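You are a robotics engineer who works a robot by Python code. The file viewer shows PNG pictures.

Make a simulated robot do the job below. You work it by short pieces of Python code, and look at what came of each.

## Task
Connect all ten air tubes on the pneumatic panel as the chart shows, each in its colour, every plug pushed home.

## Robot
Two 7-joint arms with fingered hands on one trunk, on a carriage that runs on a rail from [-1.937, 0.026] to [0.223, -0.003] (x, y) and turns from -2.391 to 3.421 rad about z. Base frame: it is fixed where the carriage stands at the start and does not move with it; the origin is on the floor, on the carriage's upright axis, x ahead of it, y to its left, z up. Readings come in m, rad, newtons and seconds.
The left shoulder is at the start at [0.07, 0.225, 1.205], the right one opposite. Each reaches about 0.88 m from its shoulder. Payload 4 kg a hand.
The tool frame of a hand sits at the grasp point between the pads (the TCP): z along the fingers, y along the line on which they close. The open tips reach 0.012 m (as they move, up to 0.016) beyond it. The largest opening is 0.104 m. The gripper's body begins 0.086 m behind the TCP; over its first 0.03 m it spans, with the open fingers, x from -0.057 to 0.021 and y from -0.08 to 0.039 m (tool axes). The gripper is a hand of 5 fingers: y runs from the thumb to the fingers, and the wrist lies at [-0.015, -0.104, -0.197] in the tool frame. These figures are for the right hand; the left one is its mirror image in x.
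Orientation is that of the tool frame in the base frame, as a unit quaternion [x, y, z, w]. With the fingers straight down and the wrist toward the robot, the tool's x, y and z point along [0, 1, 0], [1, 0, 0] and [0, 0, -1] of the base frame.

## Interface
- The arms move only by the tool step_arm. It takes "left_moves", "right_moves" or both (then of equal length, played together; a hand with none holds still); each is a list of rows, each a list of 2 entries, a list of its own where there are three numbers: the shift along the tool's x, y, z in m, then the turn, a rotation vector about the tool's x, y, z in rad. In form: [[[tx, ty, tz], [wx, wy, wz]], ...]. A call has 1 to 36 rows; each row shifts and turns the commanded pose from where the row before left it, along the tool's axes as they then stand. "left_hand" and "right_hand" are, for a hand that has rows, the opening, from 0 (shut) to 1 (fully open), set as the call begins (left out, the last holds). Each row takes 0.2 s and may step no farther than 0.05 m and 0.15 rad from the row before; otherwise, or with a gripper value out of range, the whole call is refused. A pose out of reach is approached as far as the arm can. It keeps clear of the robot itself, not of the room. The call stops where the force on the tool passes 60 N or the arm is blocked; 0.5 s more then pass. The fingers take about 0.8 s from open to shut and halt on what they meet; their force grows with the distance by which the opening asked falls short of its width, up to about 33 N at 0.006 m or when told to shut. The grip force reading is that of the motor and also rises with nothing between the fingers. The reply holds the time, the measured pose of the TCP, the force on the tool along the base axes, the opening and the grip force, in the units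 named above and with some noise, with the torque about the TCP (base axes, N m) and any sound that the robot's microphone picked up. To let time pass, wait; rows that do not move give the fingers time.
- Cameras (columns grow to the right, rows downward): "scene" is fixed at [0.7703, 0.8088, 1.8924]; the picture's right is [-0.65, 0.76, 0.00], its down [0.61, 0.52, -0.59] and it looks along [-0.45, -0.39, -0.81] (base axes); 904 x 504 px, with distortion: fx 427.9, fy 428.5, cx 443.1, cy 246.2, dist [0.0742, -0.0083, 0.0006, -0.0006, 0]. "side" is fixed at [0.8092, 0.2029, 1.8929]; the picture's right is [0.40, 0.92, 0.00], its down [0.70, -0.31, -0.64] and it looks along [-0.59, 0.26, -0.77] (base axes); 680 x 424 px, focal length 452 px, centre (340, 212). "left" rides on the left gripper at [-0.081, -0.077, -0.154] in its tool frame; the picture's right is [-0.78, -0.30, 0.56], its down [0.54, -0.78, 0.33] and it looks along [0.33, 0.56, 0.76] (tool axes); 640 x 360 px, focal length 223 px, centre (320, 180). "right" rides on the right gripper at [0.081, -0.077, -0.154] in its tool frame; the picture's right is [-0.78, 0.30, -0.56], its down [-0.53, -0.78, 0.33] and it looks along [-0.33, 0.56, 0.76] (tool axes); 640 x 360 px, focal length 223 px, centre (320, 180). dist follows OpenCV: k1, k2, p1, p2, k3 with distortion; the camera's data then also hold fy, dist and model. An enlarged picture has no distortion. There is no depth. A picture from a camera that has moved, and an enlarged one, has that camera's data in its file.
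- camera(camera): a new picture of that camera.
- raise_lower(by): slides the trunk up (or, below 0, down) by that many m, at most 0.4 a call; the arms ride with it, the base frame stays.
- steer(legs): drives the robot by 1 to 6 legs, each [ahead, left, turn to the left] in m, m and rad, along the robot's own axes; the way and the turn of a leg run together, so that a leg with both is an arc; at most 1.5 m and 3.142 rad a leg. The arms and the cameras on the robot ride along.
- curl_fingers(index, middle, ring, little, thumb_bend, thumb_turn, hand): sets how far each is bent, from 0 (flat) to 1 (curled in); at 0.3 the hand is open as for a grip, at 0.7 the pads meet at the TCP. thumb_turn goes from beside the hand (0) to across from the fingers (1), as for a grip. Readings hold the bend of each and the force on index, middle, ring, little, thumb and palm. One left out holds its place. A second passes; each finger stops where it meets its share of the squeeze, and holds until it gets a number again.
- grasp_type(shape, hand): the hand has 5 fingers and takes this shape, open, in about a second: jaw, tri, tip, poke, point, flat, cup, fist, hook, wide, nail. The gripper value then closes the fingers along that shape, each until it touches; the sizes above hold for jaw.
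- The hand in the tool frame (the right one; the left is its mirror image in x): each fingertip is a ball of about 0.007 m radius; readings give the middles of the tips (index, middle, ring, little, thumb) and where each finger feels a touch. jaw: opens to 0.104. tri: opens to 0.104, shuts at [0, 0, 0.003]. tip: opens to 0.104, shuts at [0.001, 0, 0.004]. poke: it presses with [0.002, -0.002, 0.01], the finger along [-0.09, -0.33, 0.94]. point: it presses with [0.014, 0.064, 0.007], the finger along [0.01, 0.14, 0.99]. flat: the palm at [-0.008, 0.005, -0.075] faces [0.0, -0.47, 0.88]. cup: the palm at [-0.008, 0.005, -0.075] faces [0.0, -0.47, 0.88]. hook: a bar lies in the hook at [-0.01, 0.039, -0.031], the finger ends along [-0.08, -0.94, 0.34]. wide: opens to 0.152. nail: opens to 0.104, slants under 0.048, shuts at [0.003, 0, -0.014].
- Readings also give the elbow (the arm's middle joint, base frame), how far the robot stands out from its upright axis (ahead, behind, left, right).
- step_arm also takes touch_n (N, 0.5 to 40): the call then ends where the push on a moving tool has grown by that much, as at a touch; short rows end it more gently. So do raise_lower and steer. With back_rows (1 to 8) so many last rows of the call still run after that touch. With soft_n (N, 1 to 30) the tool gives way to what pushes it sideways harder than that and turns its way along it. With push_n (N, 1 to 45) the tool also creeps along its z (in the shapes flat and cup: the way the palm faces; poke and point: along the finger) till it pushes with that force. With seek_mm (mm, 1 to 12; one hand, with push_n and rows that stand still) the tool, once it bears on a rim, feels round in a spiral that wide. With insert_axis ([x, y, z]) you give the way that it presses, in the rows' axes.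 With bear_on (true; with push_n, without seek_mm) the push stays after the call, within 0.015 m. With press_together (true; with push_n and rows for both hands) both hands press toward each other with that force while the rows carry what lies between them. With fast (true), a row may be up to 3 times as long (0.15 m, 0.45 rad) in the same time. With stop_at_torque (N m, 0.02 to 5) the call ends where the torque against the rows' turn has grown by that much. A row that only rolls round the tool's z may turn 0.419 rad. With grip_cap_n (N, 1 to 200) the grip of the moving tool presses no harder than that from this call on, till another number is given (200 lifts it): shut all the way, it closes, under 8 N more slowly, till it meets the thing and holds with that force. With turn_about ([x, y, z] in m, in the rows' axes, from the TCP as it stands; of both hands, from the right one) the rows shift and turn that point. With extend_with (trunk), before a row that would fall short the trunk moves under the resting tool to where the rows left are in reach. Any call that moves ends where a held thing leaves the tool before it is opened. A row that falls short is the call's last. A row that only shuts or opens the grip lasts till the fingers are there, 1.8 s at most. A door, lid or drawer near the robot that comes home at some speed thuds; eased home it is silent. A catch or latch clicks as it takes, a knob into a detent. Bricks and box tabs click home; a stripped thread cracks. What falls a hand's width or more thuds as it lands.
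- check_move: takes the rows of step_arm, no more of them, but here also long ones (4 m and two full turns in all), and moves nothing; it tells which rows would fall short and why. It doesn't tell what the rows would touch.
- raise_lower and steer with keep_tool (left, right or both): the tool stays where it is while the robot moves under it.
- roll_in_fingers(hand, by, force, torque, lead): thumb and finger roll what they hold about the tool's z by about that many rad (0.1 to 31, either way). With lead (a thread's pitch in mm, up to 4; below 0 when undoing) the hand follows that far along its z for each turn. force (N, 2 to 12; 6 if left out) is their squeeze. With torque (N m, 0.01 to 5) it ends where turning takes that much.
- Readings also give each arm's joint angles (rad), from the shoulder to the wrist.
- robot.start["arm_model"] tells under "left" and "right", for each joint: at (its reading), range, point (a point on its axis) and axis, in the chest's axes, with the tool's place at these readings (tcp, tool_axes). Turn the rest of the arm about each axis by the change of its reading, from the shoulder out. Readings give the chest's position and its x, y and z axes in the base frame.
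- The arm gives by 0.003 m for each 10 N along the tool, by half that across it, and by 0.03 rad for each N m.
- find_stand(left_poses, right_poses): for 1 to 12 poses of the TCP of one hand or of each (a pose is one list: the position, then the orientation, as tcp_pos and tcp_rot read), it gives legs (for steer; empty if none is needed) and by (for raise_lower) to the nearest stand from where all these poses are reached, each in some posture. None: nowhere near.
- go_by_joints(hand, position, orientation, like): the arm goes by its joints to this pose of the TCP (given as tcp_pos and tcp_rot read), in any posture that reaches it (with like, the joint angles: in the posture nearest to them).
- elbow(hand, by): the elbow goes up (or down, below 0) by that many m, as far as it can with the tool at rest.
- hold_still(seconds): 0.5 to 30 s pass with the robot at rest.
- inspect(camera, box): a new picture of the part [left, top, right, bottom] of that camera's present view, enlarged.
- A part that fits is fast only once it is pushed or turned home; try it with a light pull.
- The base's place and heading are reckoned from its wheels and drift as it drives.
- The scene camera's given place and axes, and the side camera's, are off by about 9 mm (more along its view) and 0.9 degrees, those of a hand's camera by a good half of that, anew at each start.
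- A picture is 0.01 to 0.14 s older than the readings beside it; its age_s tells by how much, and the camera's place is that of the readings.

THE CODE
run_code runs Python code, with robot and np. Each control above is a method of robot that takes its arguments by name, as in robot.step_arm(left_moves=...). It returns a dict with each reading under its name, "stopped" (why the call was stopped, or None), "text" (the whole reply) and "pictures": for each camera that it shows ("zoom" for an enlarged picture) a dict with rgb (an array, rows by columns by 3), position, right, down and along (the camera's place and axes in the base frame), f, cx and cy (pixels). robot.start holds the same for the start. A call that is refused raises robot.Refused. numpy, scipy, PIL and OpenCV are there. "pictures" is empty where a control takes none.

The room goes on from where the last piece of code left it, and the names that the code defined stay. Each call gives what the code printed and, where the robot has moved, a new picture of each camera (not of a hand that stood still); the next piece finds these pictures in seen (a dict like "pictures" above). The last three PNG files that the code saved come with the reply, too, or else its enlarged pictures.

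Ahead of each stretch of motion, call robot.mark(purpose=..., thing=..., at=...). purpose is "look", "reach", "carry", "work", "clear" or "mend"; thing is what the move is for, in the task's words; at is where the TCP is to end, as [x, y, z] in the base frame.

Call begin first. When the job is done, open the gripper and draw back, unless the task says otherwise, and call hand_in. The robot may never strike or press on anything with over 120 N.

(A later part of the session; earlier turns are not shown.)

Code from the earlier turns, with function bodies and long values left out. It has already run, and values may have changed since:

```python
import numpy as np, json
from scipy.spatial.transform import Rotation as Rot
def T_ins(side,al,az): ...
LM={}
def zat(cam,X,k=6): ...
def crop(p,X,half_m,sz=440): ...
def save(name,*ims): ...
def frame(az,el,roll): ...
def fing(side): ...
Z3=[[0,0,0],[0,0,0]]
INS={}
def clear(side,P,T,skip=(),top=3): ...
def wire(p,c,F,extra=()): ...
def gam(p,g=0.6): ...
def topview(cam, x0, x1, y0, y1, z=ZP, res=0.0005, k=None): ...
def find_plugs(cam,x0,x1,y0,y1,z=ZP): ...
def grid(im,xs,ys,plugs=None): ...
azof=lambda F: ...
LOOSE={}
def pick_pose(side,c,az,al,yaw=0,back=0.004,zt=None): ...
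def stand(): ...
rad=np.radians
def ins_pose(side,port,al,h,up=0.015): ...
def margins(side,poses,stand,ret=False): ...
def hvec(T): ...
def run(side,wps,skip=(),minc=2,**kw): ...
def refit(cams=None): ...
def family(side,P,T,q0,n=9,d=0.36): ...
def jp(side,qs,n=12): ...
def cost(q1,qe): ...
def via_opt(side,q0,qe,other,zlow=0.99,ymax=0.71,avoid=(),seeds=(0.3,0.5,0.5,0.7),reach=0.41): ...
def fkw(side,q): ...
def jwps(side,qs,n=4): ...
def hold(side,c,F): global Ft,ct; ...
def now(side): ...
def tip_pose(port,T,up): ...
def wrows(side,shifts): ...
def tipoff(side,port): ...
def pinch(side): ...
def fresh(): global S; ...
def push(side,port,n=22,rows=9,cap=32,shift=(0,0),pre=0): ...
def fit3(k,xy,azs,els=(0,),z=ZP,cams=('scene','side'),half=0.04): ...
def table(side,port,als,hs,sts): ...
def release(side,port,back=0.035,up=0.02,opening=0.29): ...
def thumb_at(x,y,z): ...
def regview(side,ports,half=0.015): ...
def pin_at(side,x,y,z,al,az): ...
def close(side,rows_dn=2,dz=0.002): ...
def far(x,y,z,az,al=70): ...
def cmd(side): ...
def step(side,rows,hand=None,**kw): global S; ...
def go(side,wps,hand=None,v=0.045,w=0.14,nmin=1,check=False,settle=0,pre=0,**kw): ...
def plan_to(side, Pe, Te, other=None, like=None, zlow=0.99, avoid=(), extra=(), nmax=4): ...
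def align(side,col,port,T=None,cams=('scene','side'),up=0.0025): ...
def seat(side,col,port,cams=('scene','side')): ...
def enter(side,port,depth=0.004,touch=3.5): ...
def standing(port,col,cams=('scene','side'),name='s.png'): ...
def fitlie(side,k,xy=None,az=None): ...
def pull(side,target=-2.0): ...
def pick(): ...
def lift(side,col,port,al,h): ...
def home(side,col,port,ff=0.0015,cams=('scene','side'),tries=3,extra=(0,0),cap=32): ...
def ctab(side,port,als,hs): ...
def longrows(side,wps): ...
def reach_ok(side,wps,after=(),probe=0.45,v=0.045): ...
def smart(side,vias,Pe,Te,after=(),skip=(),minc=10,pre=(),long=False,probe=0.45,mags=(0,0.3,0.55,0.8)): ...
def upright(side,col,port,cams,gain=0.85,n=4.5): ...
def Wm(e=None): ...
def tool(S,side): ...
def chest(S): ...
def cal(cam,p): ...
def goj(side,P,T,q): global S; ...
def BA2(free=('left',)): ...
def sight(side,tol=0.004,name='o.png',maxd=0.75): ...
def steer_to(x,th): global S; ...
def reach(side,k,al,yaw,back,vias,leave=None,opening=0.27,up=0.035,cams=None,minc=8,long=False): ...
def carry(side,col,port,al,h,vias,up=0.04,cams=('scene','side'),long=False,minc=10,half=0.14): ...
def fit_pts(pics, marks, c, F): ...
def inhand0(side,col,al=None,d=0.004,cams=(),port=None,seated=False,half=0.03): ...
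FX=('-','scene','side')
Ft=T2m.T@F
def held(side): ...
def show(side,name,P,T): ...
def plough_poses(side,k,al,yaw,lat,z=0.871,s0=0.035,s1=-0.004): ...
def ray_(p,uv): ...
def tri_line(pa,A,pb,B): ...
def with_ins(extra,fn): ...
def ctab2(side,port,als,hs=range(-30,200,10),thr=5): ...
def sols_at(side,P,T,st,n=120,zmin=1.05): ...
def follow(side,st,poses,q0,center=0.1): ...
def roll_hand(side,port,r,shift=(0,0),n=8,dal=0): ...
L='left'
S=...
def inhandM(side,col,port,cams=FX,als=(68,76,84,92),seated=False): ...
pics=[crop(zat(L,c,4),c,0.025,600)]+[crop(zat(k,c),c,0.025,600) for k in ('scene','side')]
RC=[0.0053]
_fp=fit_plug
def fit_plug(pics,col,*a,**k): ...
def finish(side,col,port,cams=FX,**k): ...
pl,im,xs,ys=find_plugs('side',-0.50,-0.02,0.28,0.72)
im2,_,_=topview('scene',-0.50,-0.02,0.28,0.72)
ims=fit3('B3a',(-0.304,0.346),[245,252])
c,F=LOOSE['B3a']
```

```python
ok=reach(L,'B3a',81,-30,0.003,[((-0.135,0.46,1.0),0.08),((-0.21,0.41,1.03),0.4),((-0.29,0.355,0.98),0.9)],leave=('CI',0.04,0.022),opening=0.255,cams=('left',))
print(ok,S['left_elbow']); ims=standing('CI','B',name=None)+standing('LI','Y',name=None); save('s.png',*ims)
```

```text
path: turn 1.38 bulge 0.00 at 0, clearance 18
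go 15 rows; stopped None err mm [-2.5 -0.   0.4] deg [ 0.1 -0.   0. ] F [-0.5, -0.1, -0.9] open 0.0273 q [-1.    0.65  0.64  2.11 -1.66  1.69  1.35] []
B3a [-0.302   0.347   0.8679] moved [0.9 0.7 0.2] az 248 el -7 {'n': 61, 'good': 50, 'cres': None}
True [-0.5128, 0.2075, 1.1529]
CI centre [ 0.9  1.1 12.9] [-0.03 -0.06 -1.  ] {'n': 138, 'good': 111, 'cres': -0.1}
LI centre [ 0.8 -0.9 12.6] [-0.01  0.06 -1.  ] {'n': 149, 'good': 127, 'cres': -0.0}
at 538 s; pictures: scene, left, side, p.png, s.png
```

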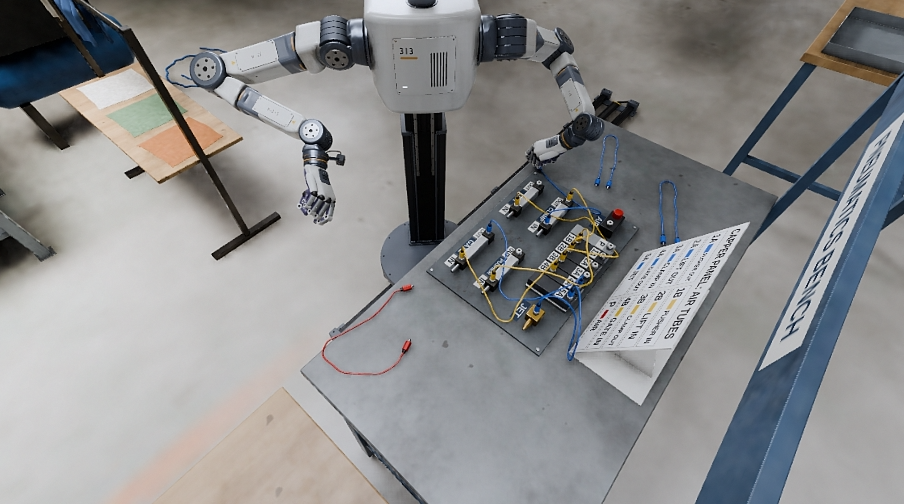

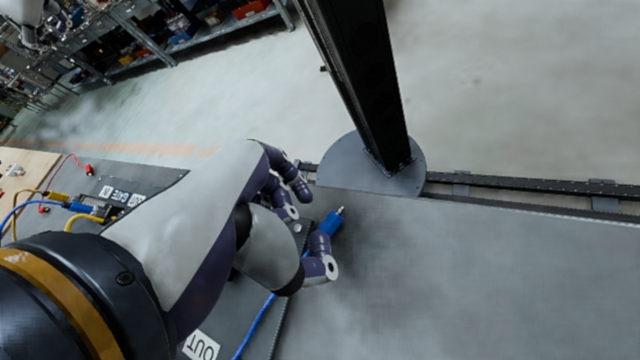

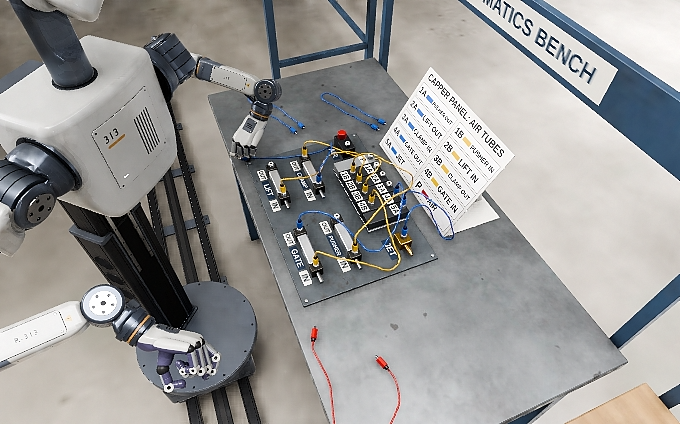

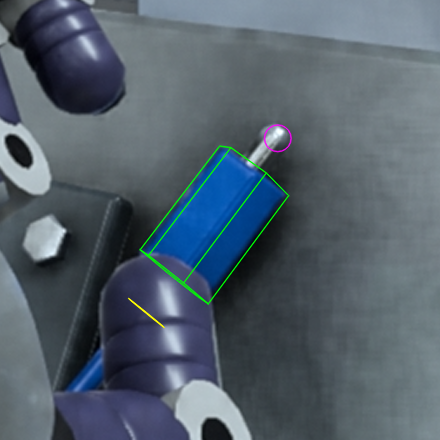

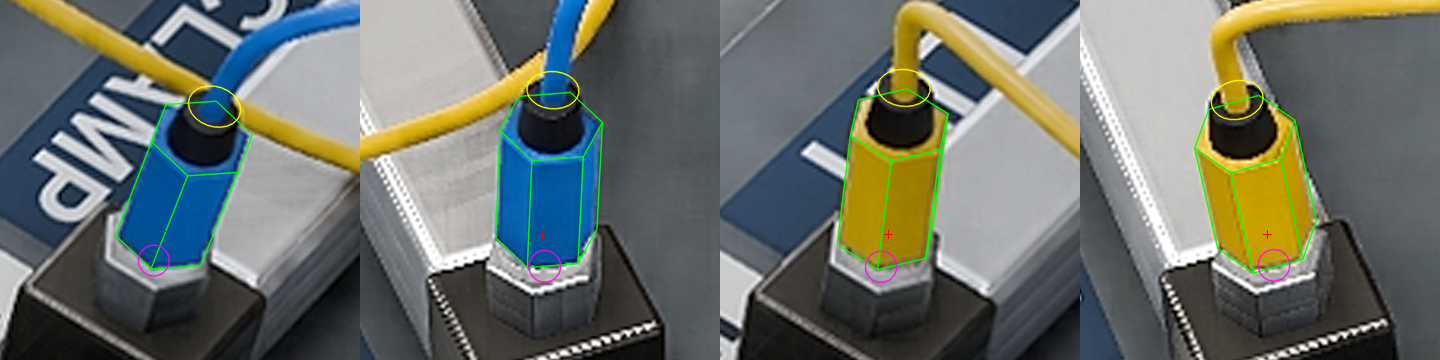

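```python
LOOSE['B3a']=(np.array([-0.3025,0.3466,0.8675]),frame(rad(247),0,0))
print(pick()); c,F=inhand0(L,'B',al=80)
pn=pinch(L); az0=np.degrees(np.arctan2(*(-tool(S,L)[1][:,0])[[1,0]])); print(pn,az0)
for dx,dy,al,az in ((-0.055,0.015,62,217),(-0.06,0.03,62,210)):
    w=[pin_at(L,pn[0]+dx*s,pn[1]+dy*s,pn[2],81+(al-81)*s**2,217+(az-217)*s) for s in (0.33,0.66,1)]
    print(reach_ok(L,w,probe=0.1),[[x for x in clear(L,*p,top=8) if x[2]!='table'][:1] for p in w])
```

```text
go 4 rows; stopped None err mm [ 0.8 -0.3  0.3] deg [-0.1  0.  -0. ] F [-0.4, -0.2, -1.0] open 0.0273 q [-0.95  0.64  0.55  2.04 -1.72  1.64  1.31] []
P [-0.3022  0.3498  0.8545] tips [-0.2896  0.3334  0.8685 -0.3147  0.3656  0.8695] touch [[-0.2898, 0.3337, 0.8611], None, None, None, [-0.3131, 0.3703, 0.8634]]
[0.1, 0.5, 5.2]
{'opening': 0.0115, 'finger_force': 4.9, 'finger forces': [5.6, 0.0, 0.0, 0.0, 4.0, 0.1], 'bend': [0.74, 1.0, 1.0, 1.0, 0.5, 1.0], 'touch': [[-0.0025, 0.009, -0.0141], None, None, None, [-0.001, -0.0087, -0.0158]], 'wrist_force': [-0.3, 0.0, 1.6], 'wrist_torque': [-0.01, 0.0, -0.03]} tips [-0.0032, 0.0116, -0.0144] [-0.0033, -0.014, -0.0163] stopped None
P [-0.3001  0.3492  0.8535] tips [-0.2939  0.3394  0.8683 -0.3091  0.36    0.8701] touch [[-0.2949, 0.3419, 0.8678], None, None, None, [-0.3041, 0.3571, 0.8692]]
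True
alpha 80 a_y 0.09 ahead 4.3 mm ct [-0.008  -0.0013 -0.0177] axis [-0.75 -0.67 -0.02] {'n': 72, 'good': 59, 'cres': None}
[-0.3015  0.3497  0.8692] -143.1699376101179
(True, 'every row is in reach') [[(1, 'ring', 'plate')], [(3, 'ring', 'plate')], [(10, 'lit', 'plate')]]
(True, 'every row is in reach') [[(1, 'ring', 'plate')], [(3, 'lit', 'plate')], [(13, 'lit', 'plate')]]
at 542 s; pictures: scene, left, side, p.png
```

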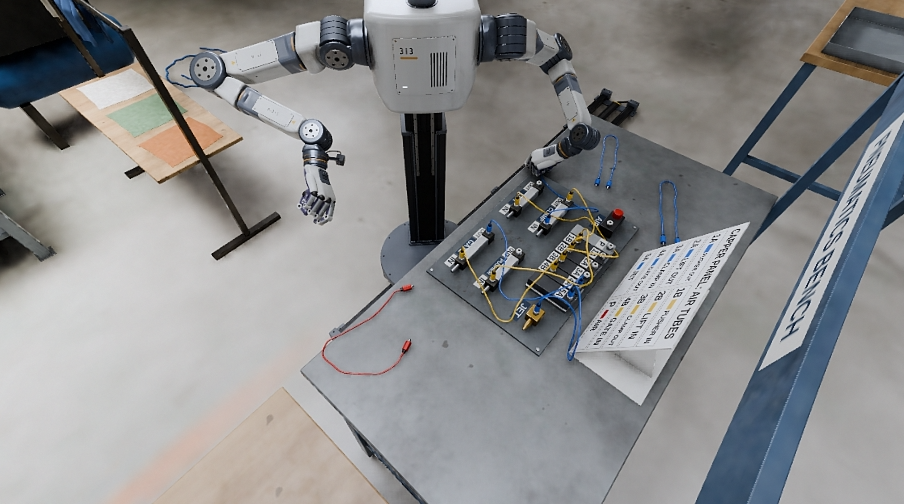

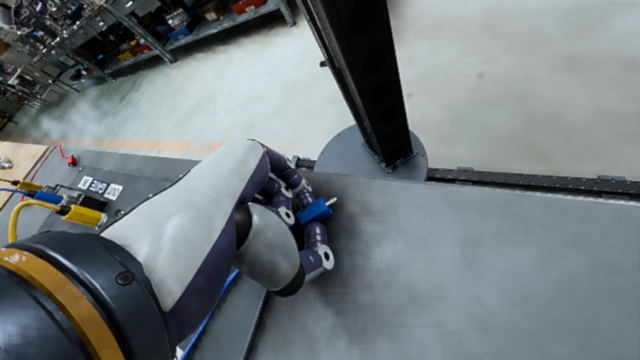

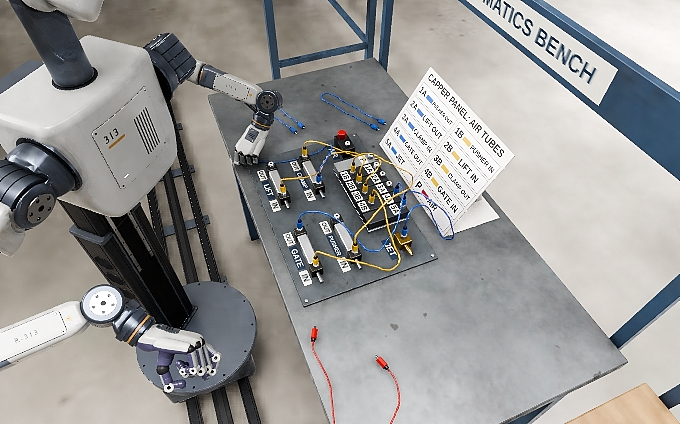

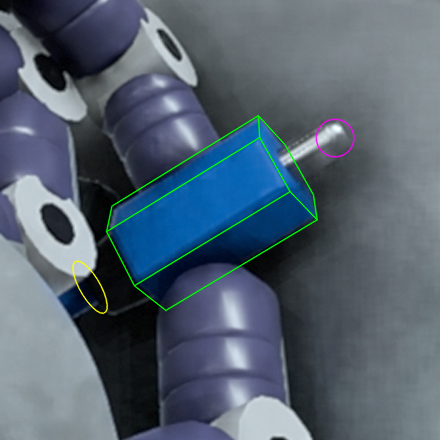

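```python
print(lift(L,'B','A3',66,18)); c,F=inhand0(L,'B')
for up in (0.025,0.015):
  for al in (66,68,70,72): print(up,al,[(h,)+clear(L,*ins_pose(L,'A3',al,h,up),skip=('A3',),top=1)[0] for h in (10,15,20,25)])
X=np.array([0.0,0.68,0.96]); pa,pb=[crop(zat(k,X,4),X,0.12,800) for k in('scene','side')]; save('t.png',pa,pb)
```

```text
{'opening': 0.0081, 'finger_force': 5.4, 'finger forces': [5.0, 0.0, 0.1, 0.0, 5.1, 0.1], 'bend': [0.74, 1.0, 1.0, 1.0, 0.5, 1.0], 'touch': [[-0.0043, 0.0061, -0.0144], None, None, None, [-0.0025, -0.0071, -0.015]], 'wrist_force': [-0.1, -0.1, -0.4], 'wrist_torque': [0.02, -0.01, 0.0]} tips [-0.0042, 0.0095, -0.0133] [-0.0037, -0.0127, -0.0144] stopped None
True
alpha 80 a_y 0.04 ahead 2.7 mm ct [-0.0072 -0.001  -0.0165] axis [-0.78 -0.63 -0.02] {'n': 66, 'good': 37, 'cres': None}
0.025 66 [(10, 11, 'idx', 'B3*'), (15, 10, 'idx', 'B3*'), (20, 10, 'idx', 'B3*'), (25, 10, 'idx', 'B3*')]
0.025 68 [(10, 11, 'idx', 'B3*'), (15, 10, 'idx', 'B3*'), (20, 10, 'idx', 'B3*'), (25, 10, 'idx', 'B3*')]
0.025 70 [(10, 11, 'idx', 'B3*'), (15, 10, 'idx', 'B3*'), (20, 10, 'idx', 'B3*'), (25, 8, 'cam', 'air')]
0.025 72 [(10, 11, 'idx', 'B3*'), (15, 10, 'idx', 'B3*'), (20, 9, 'cam', 'manifold'), (25, 7, 'cam', 'air')]
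0.015 66 [(10, 11, 'idx', 'B3*'), (15, 10, 'idx', 'B3*'), (20, 10, 'idx', 'B3*'), (25, 8, 'palm', 'B2*')]
0.015 68 [(10, 11, 'idx', 'B3*'), (15, 10, 'idx', 'B3*'), (20, 10, 'idx', 'B3*'), (25, 6, 'cam', 'air')]
0.015 70 [(10, 11, 'idx', 'B3*'), (15, 10, 'idx', 'B3*'), (20, 10, 'idx', 'B3*'), (25, 5, 'cam', 'air')]
0.015 72 [(10, 10, 'wrist', 'chart'), (15, 10, 'idx', 'B3*'), (20, 9, 'cam', 'manifold'), (25, 6, 'cam', 'air')]
at 543 s; pictures: scene, left, side, p.png, t.png
```

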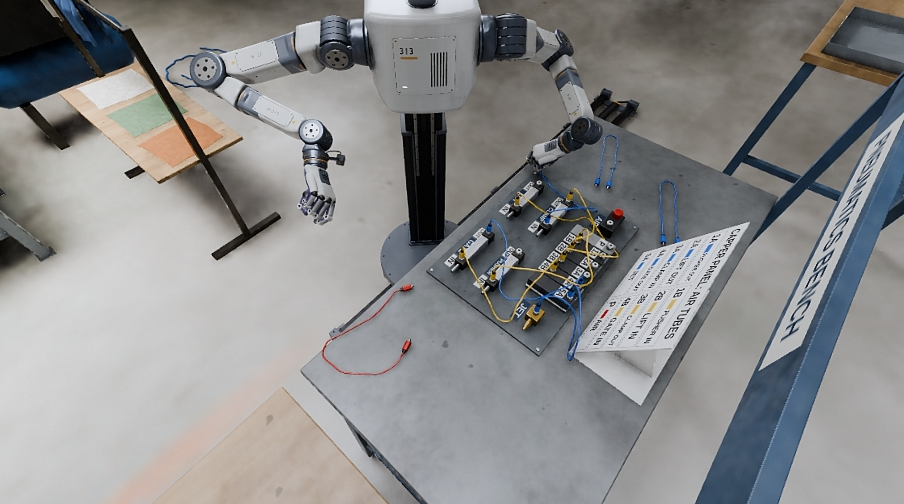

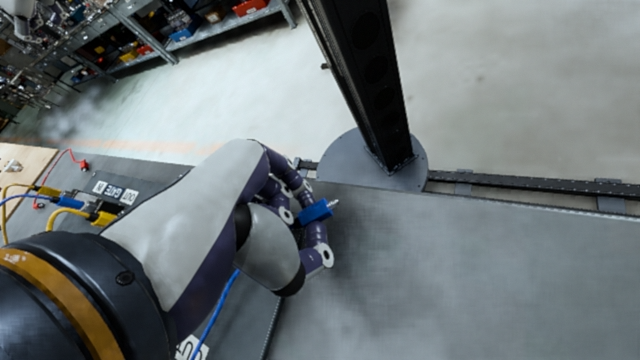

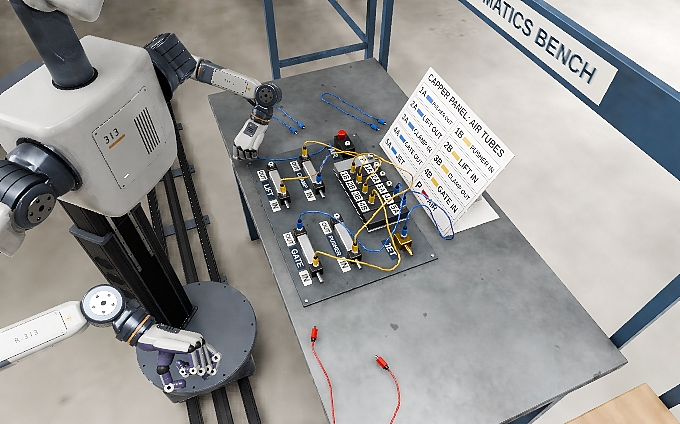

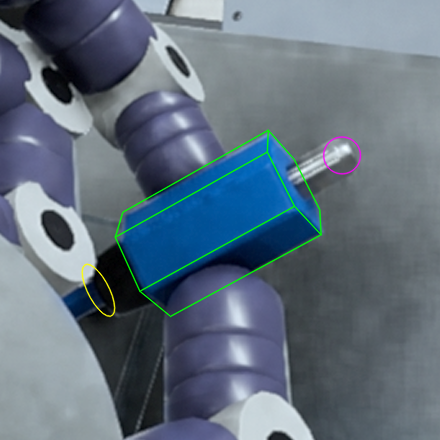

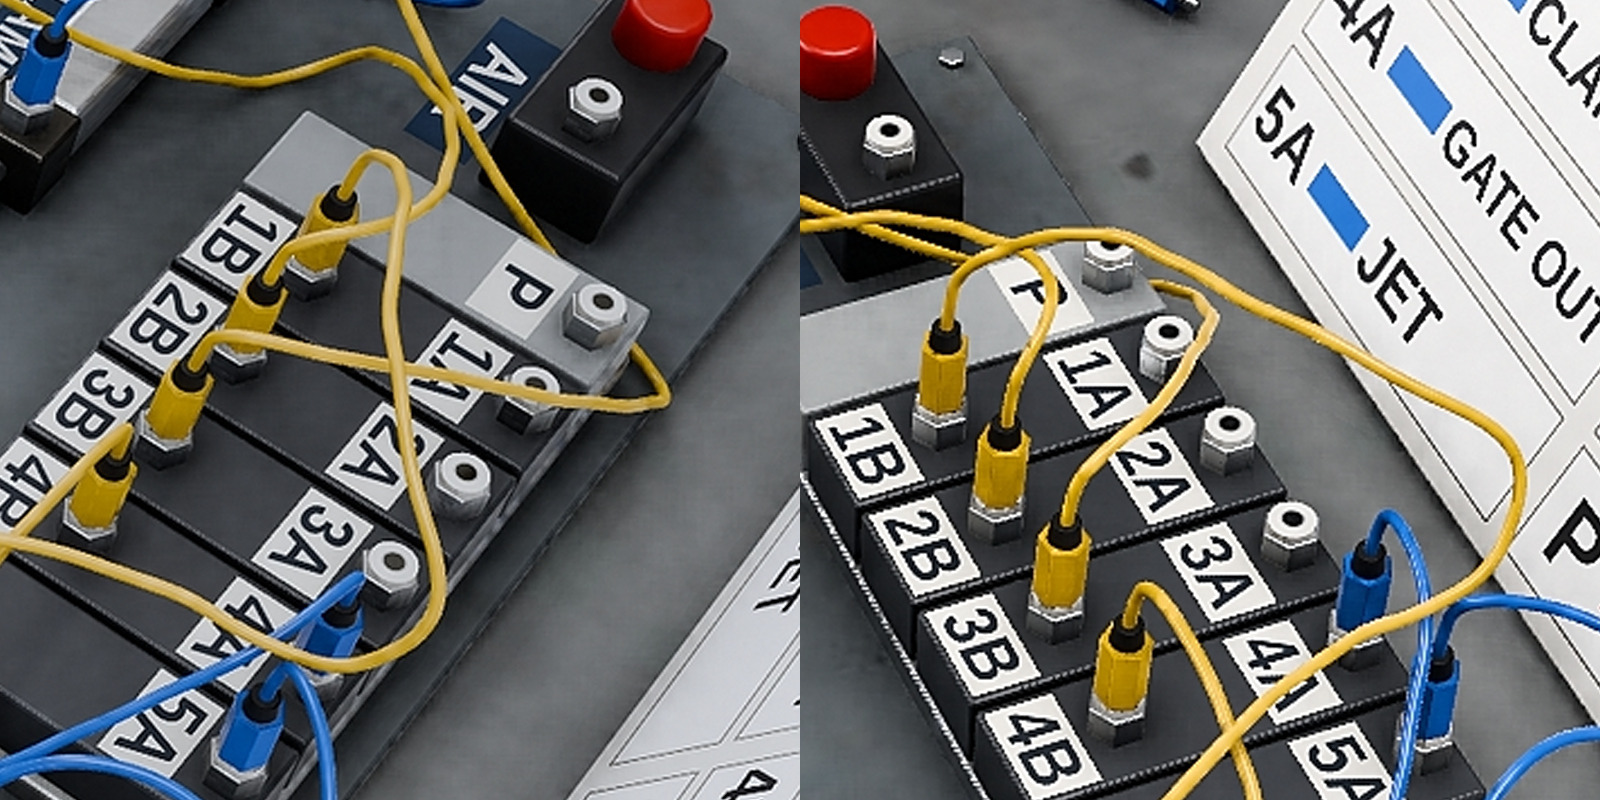

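```python
tri_line(pa,[(385,155),(403,220),(392,320),(410,440),(435,560),(425,635),(360,668),(290,655),(200,605)],pb,[(146,320),(160,275),(220,243),(300,233),(380,262),(460,308),(560,355),(650,400),(705,435),(720,490),(690,565),(620,612),(540,645),(440,730)])
print(); tri_line(pa,[(230,335),(330,355),(430,375),(530,400),(620,405),(665,400)],pb,[(268,520),(285,475),(340,425),(385,370),(412,320),(400,295),(355,285)])
print(); tri_line(pa,[(310,243),(380,228),(430,198),(452,150),(430,85),(370,52),(250,80),(170,68)],pb,[(208,425),(215,385),(245,325),(252,280),(210,243),(130,220),(50,218),(0,228)])
```

```text
(385, 155) []
(403, 220) [array([-0.003,  0.658,  1.027])]
(392, 320) [array([0.036, 0.675, 1.032])]
(410, 440) [array([0.065, 0.698, 1.027])]
(435, 560) [array([0.087, 0.722, 1.015])]
(425, 635) [array([0.097, 0.73 , 0.996])]
(360, 668) [array([0.105, 0.72 , 0.979])]
(290, 655) [array([0.104, 0.701, 0.965])]
(200, 605) [array([0.135, 0.679, 1.005])]

(230, 335) [array([0.028, 0.632, 0.979])]
(330, 355) [array([0.01 , 0.658, 0.974])]
(430, 375) [array([-0.014,  0.682,  0.96 ])]
(530, 400) [array([-0.047,  0.707,  0.934])]
(620, 405) [array([-0.085,  0.727,  0.91 ])]
(665, 400) [array([-0.124,  0.734,  0.878])]

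(310, 243) [array([-0.022,  0.632,  0.975])]
(380, 228) [array([-0.038,  0.646,  0.979])]
(430, 198) [array([-0.062,  0.651,  0.975])]
(452, 150) [array([-0.098,  0.644,  0.959])]
(430, 85) [array([-0.149,  0.619,  0.926])]
(370, 52) []
(250, 80) [array([0.01 , 0.606, 1.06 ])]
(170, 68) [array([0.048, 0.595, 1.091])]
at 543 s; pictures: none, as the robot has not moved
```

```python
Pe,Te=ins_pose(L,'A3',70,18,0.04); Pm=Pe+[-0.005,0.018,0.10]
w=smart(L,[((-0.30,0.38,1.02),0.05),((-0.20,0.50,1.24),0.3),((0.02,0.60,1.22),0.75),((0.04,0.69,1.14),1.0)],Pm,Te,after=[(Pe,Te),ins_pose(L,'A3',70,18,0.005)],skip=('A3',),probe=0.3)
if w:
    go(L,w,hand=0,grip_cap_n=24,settle=1); fing(L); print(held(L),S['left_elbow'])
    X=np.array([-0.05,0.62,0.98]); pa,pb=[crop(zat(k,X,2.5),X,0.2,800) for k in('scene','side')]; save('t.png',pa,pb)
```

```text
left hand would fall short: row 22, 23, 24, 25, 26, 27 (row 22: joint 1 at its end (1 is at the shoulder); short by 0.005 m and 0.0 rad; another postu
path: turn 1.41 bulge 0.80 at 59, clearance 38
go 24 rows; stopped None err mm [-2.6 -2.2 -1. ] deg [0.1 0.1 0.2] F [-0.4, -0.7, -0.6] open 0.0065 q [ 0.54  1.   -0.37  1.09 -0.82  1.37  0.25] []
{'opening': 0.0065, 'finger_force': 10.5, 'finger forces': [10.4, 0.0, 0.0, 0.1, 10.6, 0.0], 'bend': [0.75, 1.0, 1.0, 1.0, 0.5, 1.0], 'touch': [[-0.0049, 0.0051, -0.0136], None, None, None, [-0.0035, -0.008, -0.0148]], 'wrist_force': [-0.4, -0.7, -0.6], 'wrist_torque': [-0.03, 0.01, 0.05]} tips [-0.0049, 0.0087, -0.0132] [-0.0035, -0.0129, -0.0147] stopped None
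True [-0.3282, 0.4865, 1.1549]
at 549 s; pictures: scene, left, side, t.png
```

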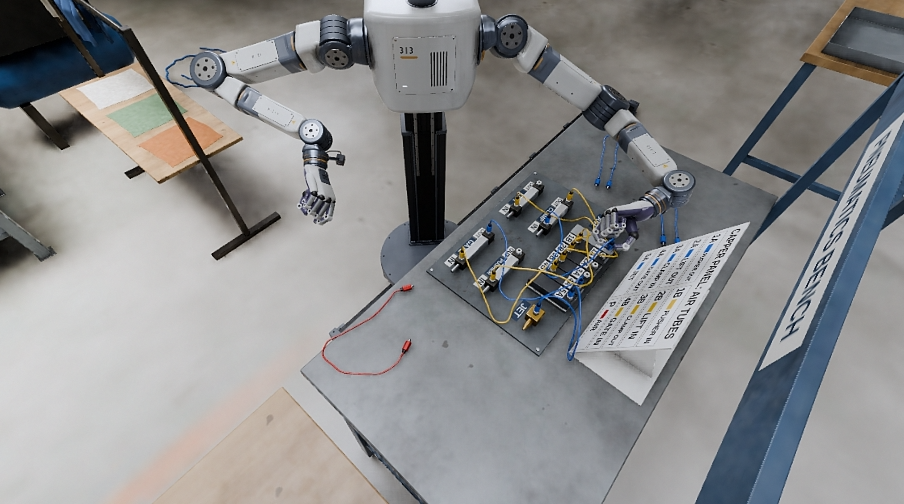

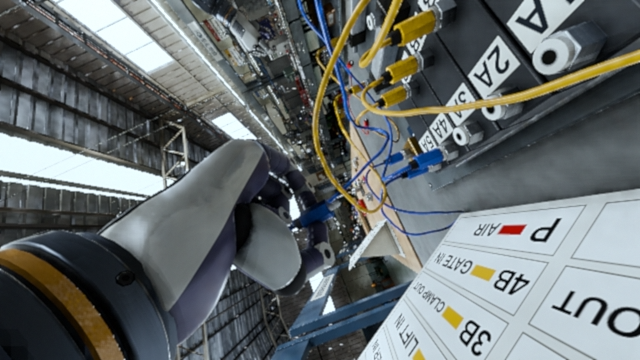

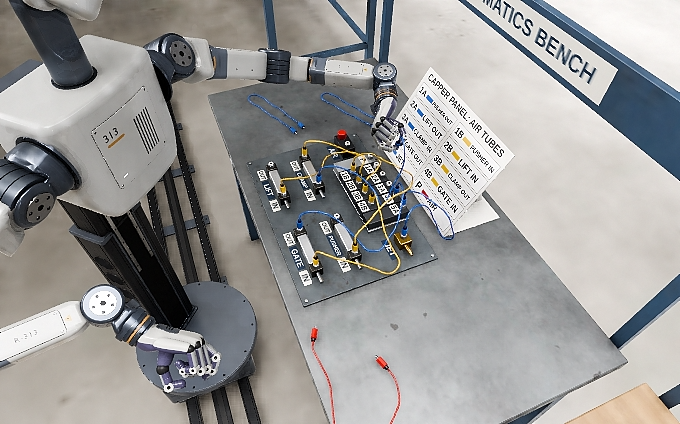

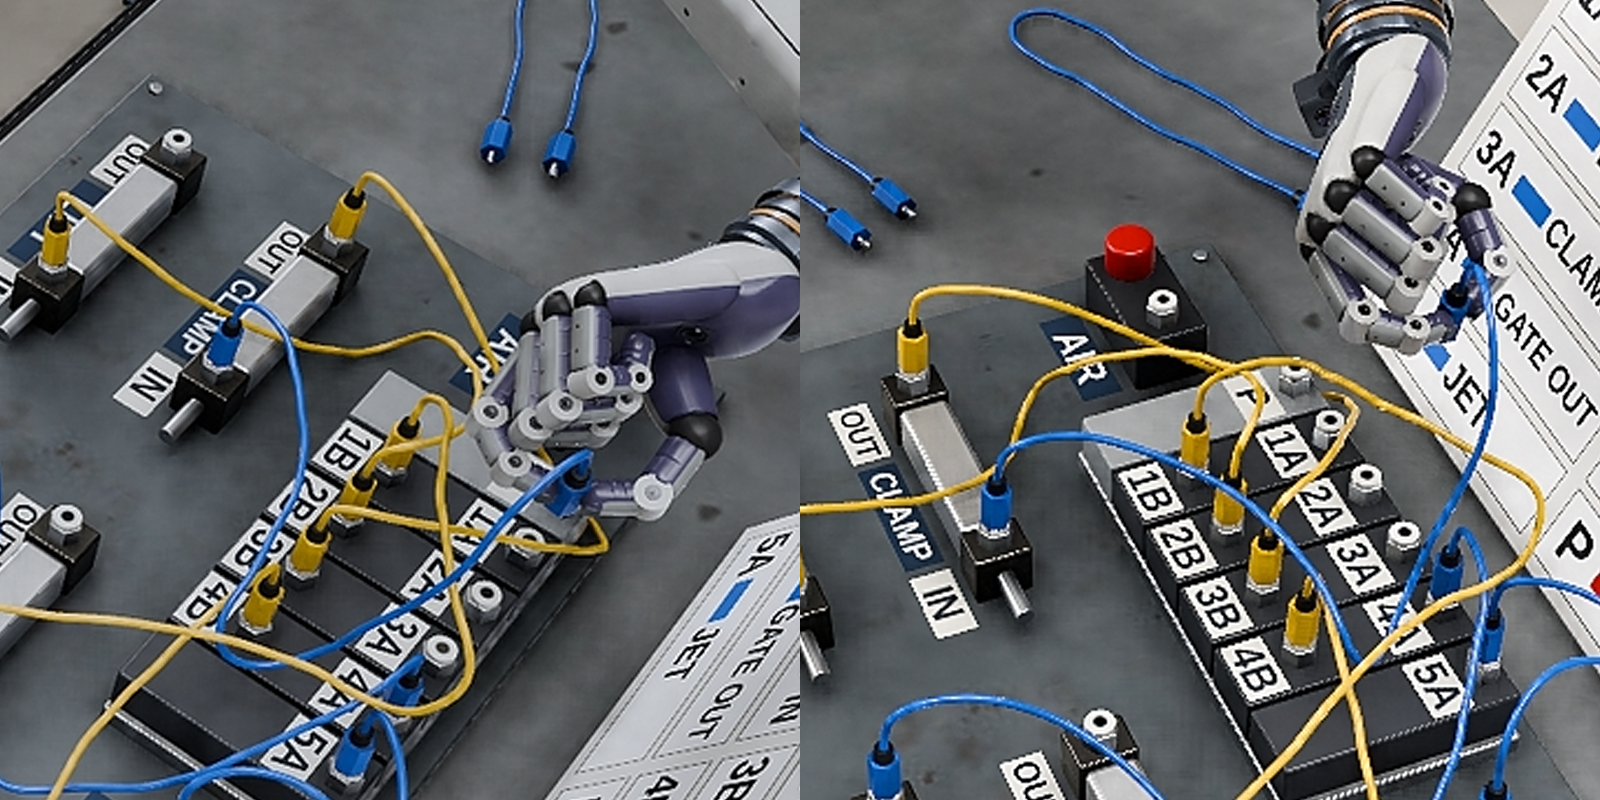

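```python
run(L,[(Pe+[-0.003,0.012,0.035],Te),(Pe,Te)],skip=('A3',),v=0.025,settle=1); fing(L)
c,F=inhandM(L,'B','A3',cams=('scene','side'),als=(78,86))
X=np.array([0.0,0.68,0.96]); pa,pb=[crop(zat(k,X,4),X,0.12,700) for k in('scene','side')]; save('t.png',pa,pb)
```

```text
72:wrist/chart 63:wrist/chart 53:idx/A4* 38:idx/A4* 21:idx/B3* 13:idx/B3*
go 7 rows; stopped None err mm [-0.6  0.8 -1.2] deg [0.1 0.1 0.2] F [-0.1, 0.3, 0.2] open 0.0067 q [ 0.48  0.87 -0.41  0.93 -0.85  1.36  0.04] []
{'opening': 0.0067, 'finger_force': 10.9, 'finger forces': [10.8, 0.0, 0.1, 0.0, 11.0, 0.1], 'bend': [0.75, 1.0, 1.0, 1.0, 0.5, 1.0], 'touch': [[-0.0048, 0.0054, -0.0143], None, None, None, [-0.0034, -0.0083, -0.0149]], 'wrist_force': [-0.1, 0.3, 0.2], 'wrist_torque': [-0.02, 0.01, -0.02]} tips [-0.0049, 0.0087, -0.0132] [-0.0028, -0.0128, -0.0144] stopped None
Traceback (most recent call last):
  File "code269", line 2, in <module>
    c,F=inhandM(L,'B','A3',cams=('scene','side'),als=(78,86))
        ~~~~~~~^^^^^^^^^^^^^^^^^^^^^^^^^^^^^^^^^^^^^^^^^^^^^^
  File "code256", line 7, in inhandM
    g=int(b.getvalue().split("'good': ")[1].split('}')[0])
ValueError: invalid literal for int() with base 10: "58, 'cres': 0.4"
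at 551 s; pictures: scene, left, side, p.png
```

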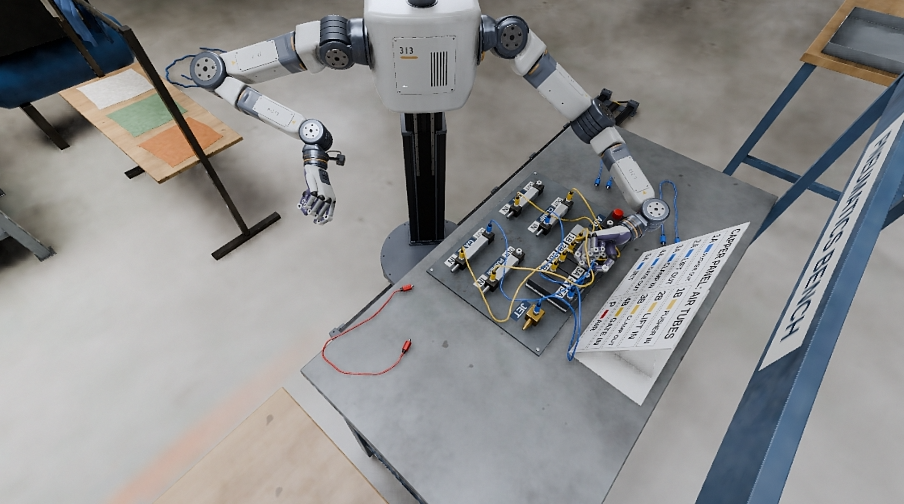

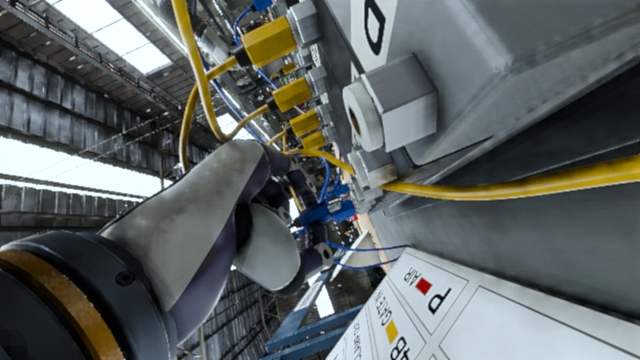

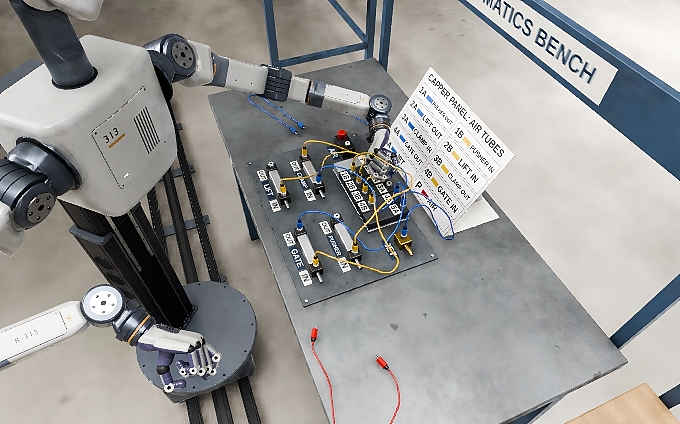

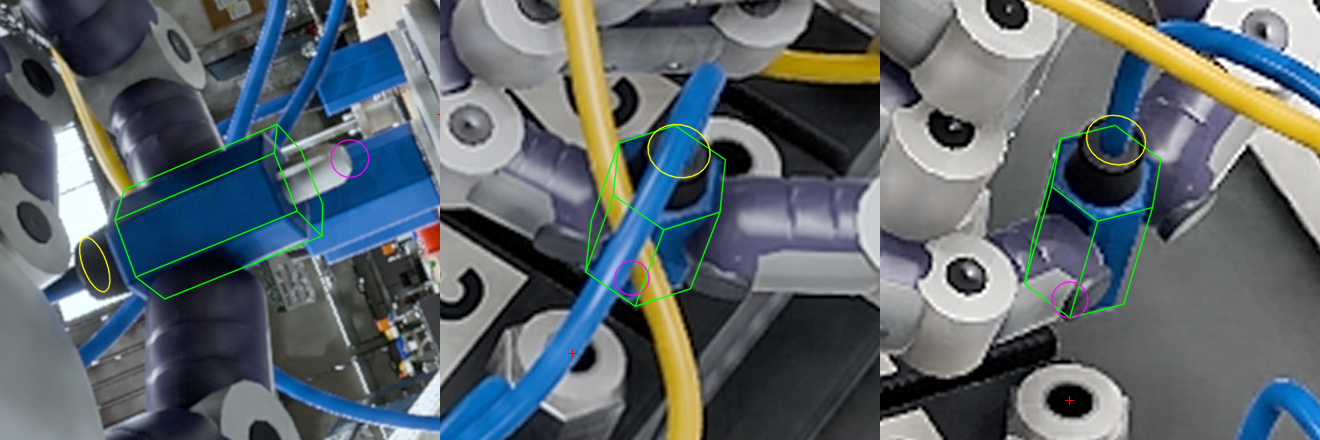

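```python
def inhandM(side,col,port,cams=FX,als=(68,76,84,92),seated=False):
    import io,contextlib,re
    best=None
    for al in als:
        b=io.StringIO()
        with contextlib.redirect_stdout(b): c,F=inhand0(side,col,al=al,cams=cams,port=port,seated=seated)
        g=int(re.search(r"'good': (\d+)",b.getvalue()).group(1))
        if best is None or g>best[0]: best=(g,c,F)
    hold(side,*best[1:]); return inhand0(side,col,cams=cams,port=port,seated=seated)
def big(side,port,g=0.6,wirep=False,dz=0.0):
    global pics
    c,F=now(side); X=c+F[:,2]*dz; pics=[crop(zat(side,X,4),X,0.028,600)]+[crop(zat(k,X),X,0.028,600) for k in ('scene','side')]
    save('p.png',*[(wire(gam(p,g),c,F,[LM[port]]) if wirep else gam(p,g)) for p in pics])
big(L,'A3',dz=0.008)
X=np.array([0.0,0.68,0.96]); pa,pb=[crop(zat(k,X,4),X,0.12,700) for k in('scene','side')]; save('t.png',pa,pb)
```

```text
at 551 s; pictures: p.png, t.png
```

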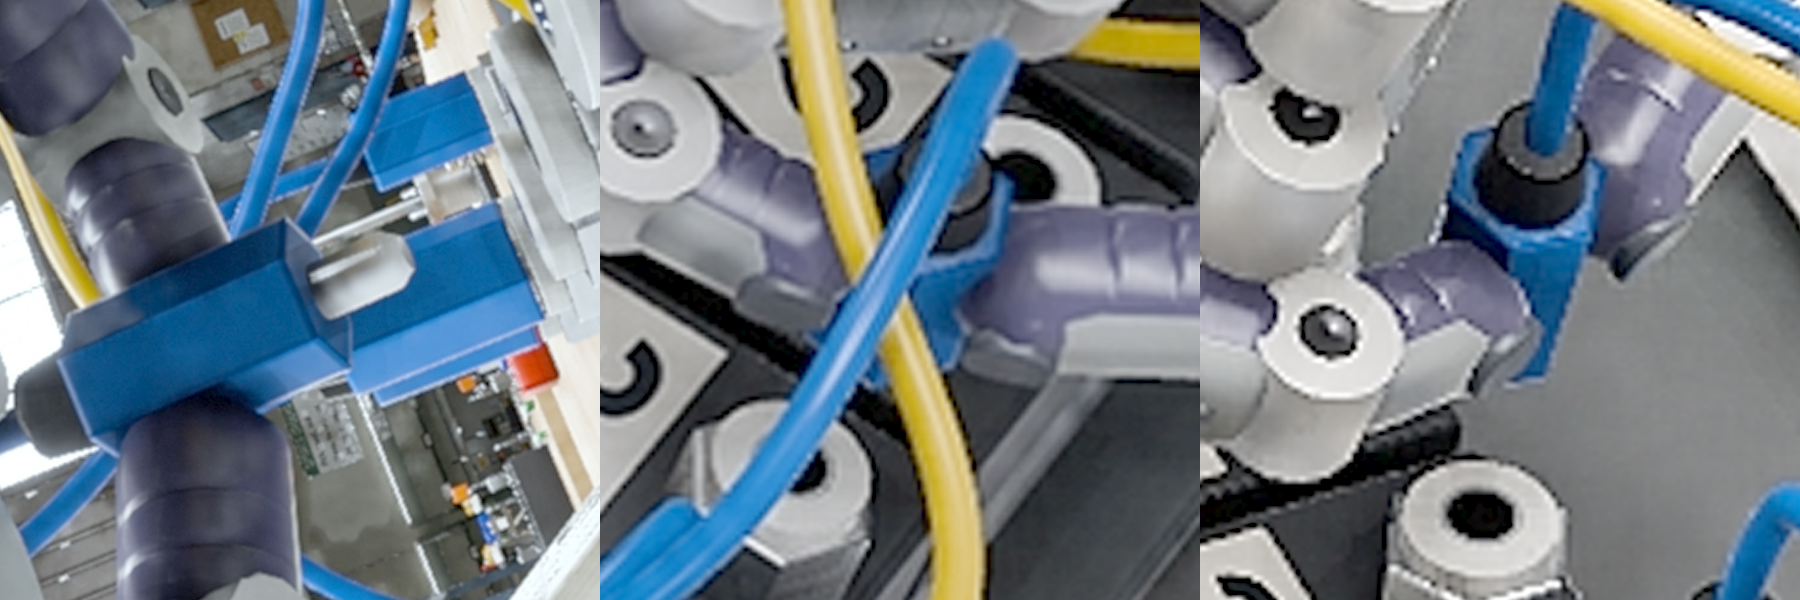

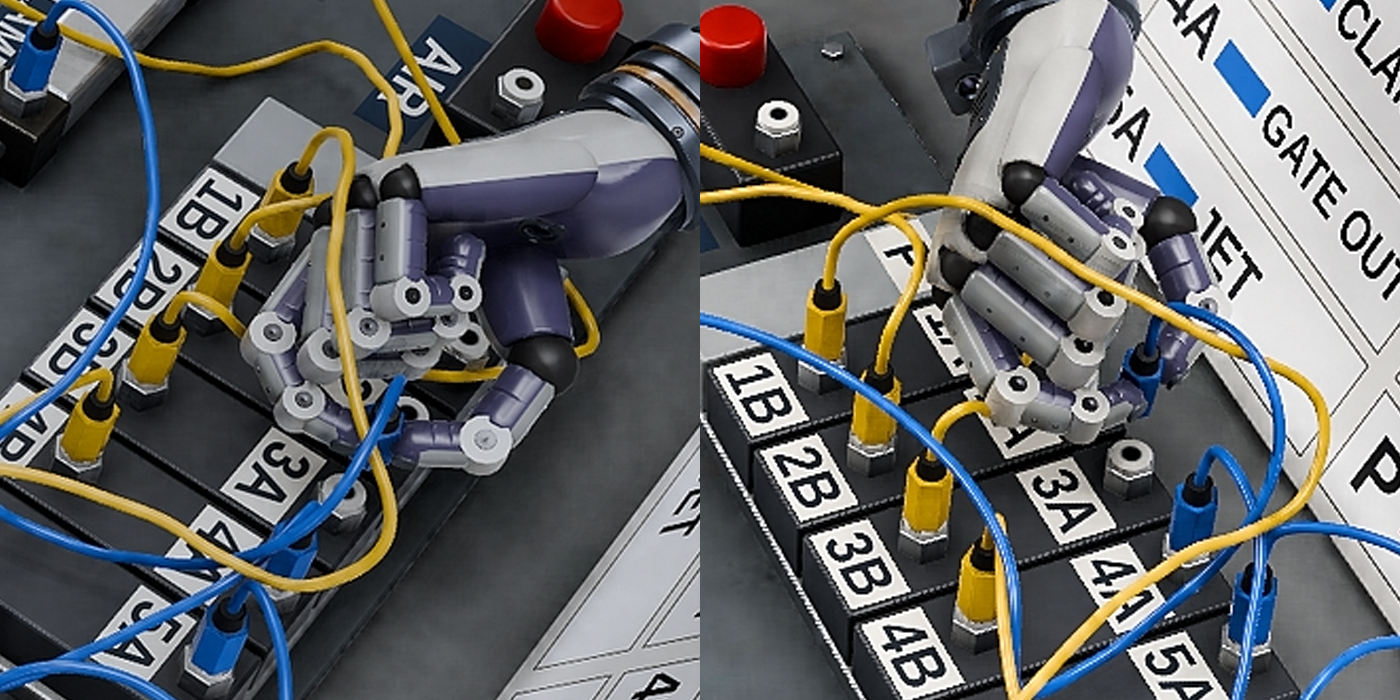

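```python
c0,F0=now(L)
mh=[(386,262,'t'),(285,222,'f'),(283,262,'f'),(322,345,'f'),(65,320,'r'),(62,357,'r'),(92,440,'r')]
ms=[(310,248,'r'),(392,235,'r'),(402,172,'r'),(247,203,'r'),(262,133,'r'),(345,378,'f')]; mc=[(397,258,'r'),(405,182,'r'),(355,365,'f'),(208,335,'f')]
for pp,mm in ((pics[:1],[mh]),(pics[1:],[mc,ms]),(pics,[mh,mc,ms])):
    c,F=fit_pts(pp,mm,c0,F0); print(np.round((c-LM['A3'])*1e3,1),F[:,2],np.round((c+F[:,2]*0.022-LM['A3'])*1e3,1))
hold(L,c,F); big(L,'A3',wirep=True,dz=0.008); print(np.degrees(np.arctan2(-Ft[0,2],Ft[2,2])),Ft[1,2])
```

```text
rms mm 0.28 [ 0.5  0.2 -0.5  0.1  0.2  0.1 -0.3 -0.4  0.  -0.2 -0.1  0.4  0.1 -0.2]
[ 7.2  0.4 36.6] [-0.0863 -0.0065 -0.9962] [ 5.3  0.3 14.7]
rms mm 0.3 [ 0.1 -0.2  0.5 -0.3  0.1  0.  -0.5 -0.  -0.1  0.7 -0.1  0.4  0.5 -0.3 -0.2 -0.1 -0.1 -0.1  0.1  0. ]
[-2.2  0.3 32.7] [-0.212   0.0193 -0.9771] [-6.9  0.7 11.2]
rms mm 0.72 [ 1.4 -0.4  0.1 -1.1 -0.  -0.  -0.5 -0.   0.2 -2.  -0.6 -0.5 -0.4 -0.8 -0.5 -0.1  0.5 -0.1  0.2  0.3 -0.3 -0.6  0.1  0.2  0.3  0.3  1.6 -0.3  0.4 -1.   1.2 -0.9  1.  -0.4]
[-0.8  0.5 34.8] [-0.2223  0.0475 -0.9738] [-5.7  1.6 13.4]
81.368053324647 -0.11332556885813466
at 551 s; pictures: p.png
```

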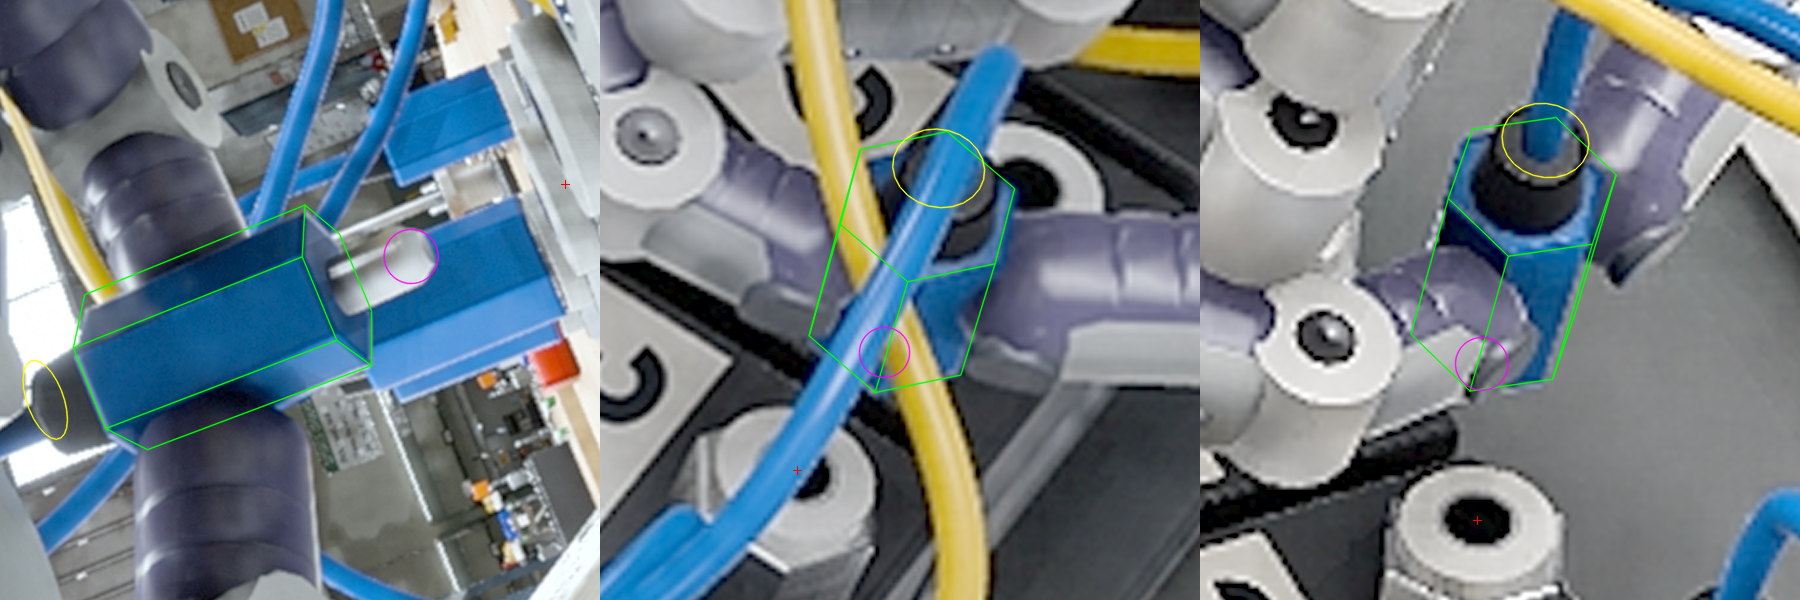

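```python
a=np.array([-0.215,0.033,-0.976]); a/=np.linalg.norm(a); F=Rot.align_vectors([a],[F[:,2]])[0].as_matrix()@F
hold(L,LM['A3']+np.array([-0.0013,0.0004,0.034]),F)
T=T_ins(L,rad(71),rad(17)); go(L,[tip_pose('A3',T,0.0025)],v=0.006,settle=1); print(np.round(tipoff(L,'A3')*1e3,1)); big(L,'A3',wirep=True,dz=0.008)
```

```text
go 4 rows; stopped None err mm [ 1.2 -0.3  1.2] deg [-0.1 -0.2  0. ] F [-0.9, -0.1, 0.3] open 0.0067 q [ 0.51  0.83 -0.42  0.86 -0.85  1.4  -0.  ] []
[ 1.3 -0.3  3.6]
at 551 s; pictures: scene, left, side, p.png
```

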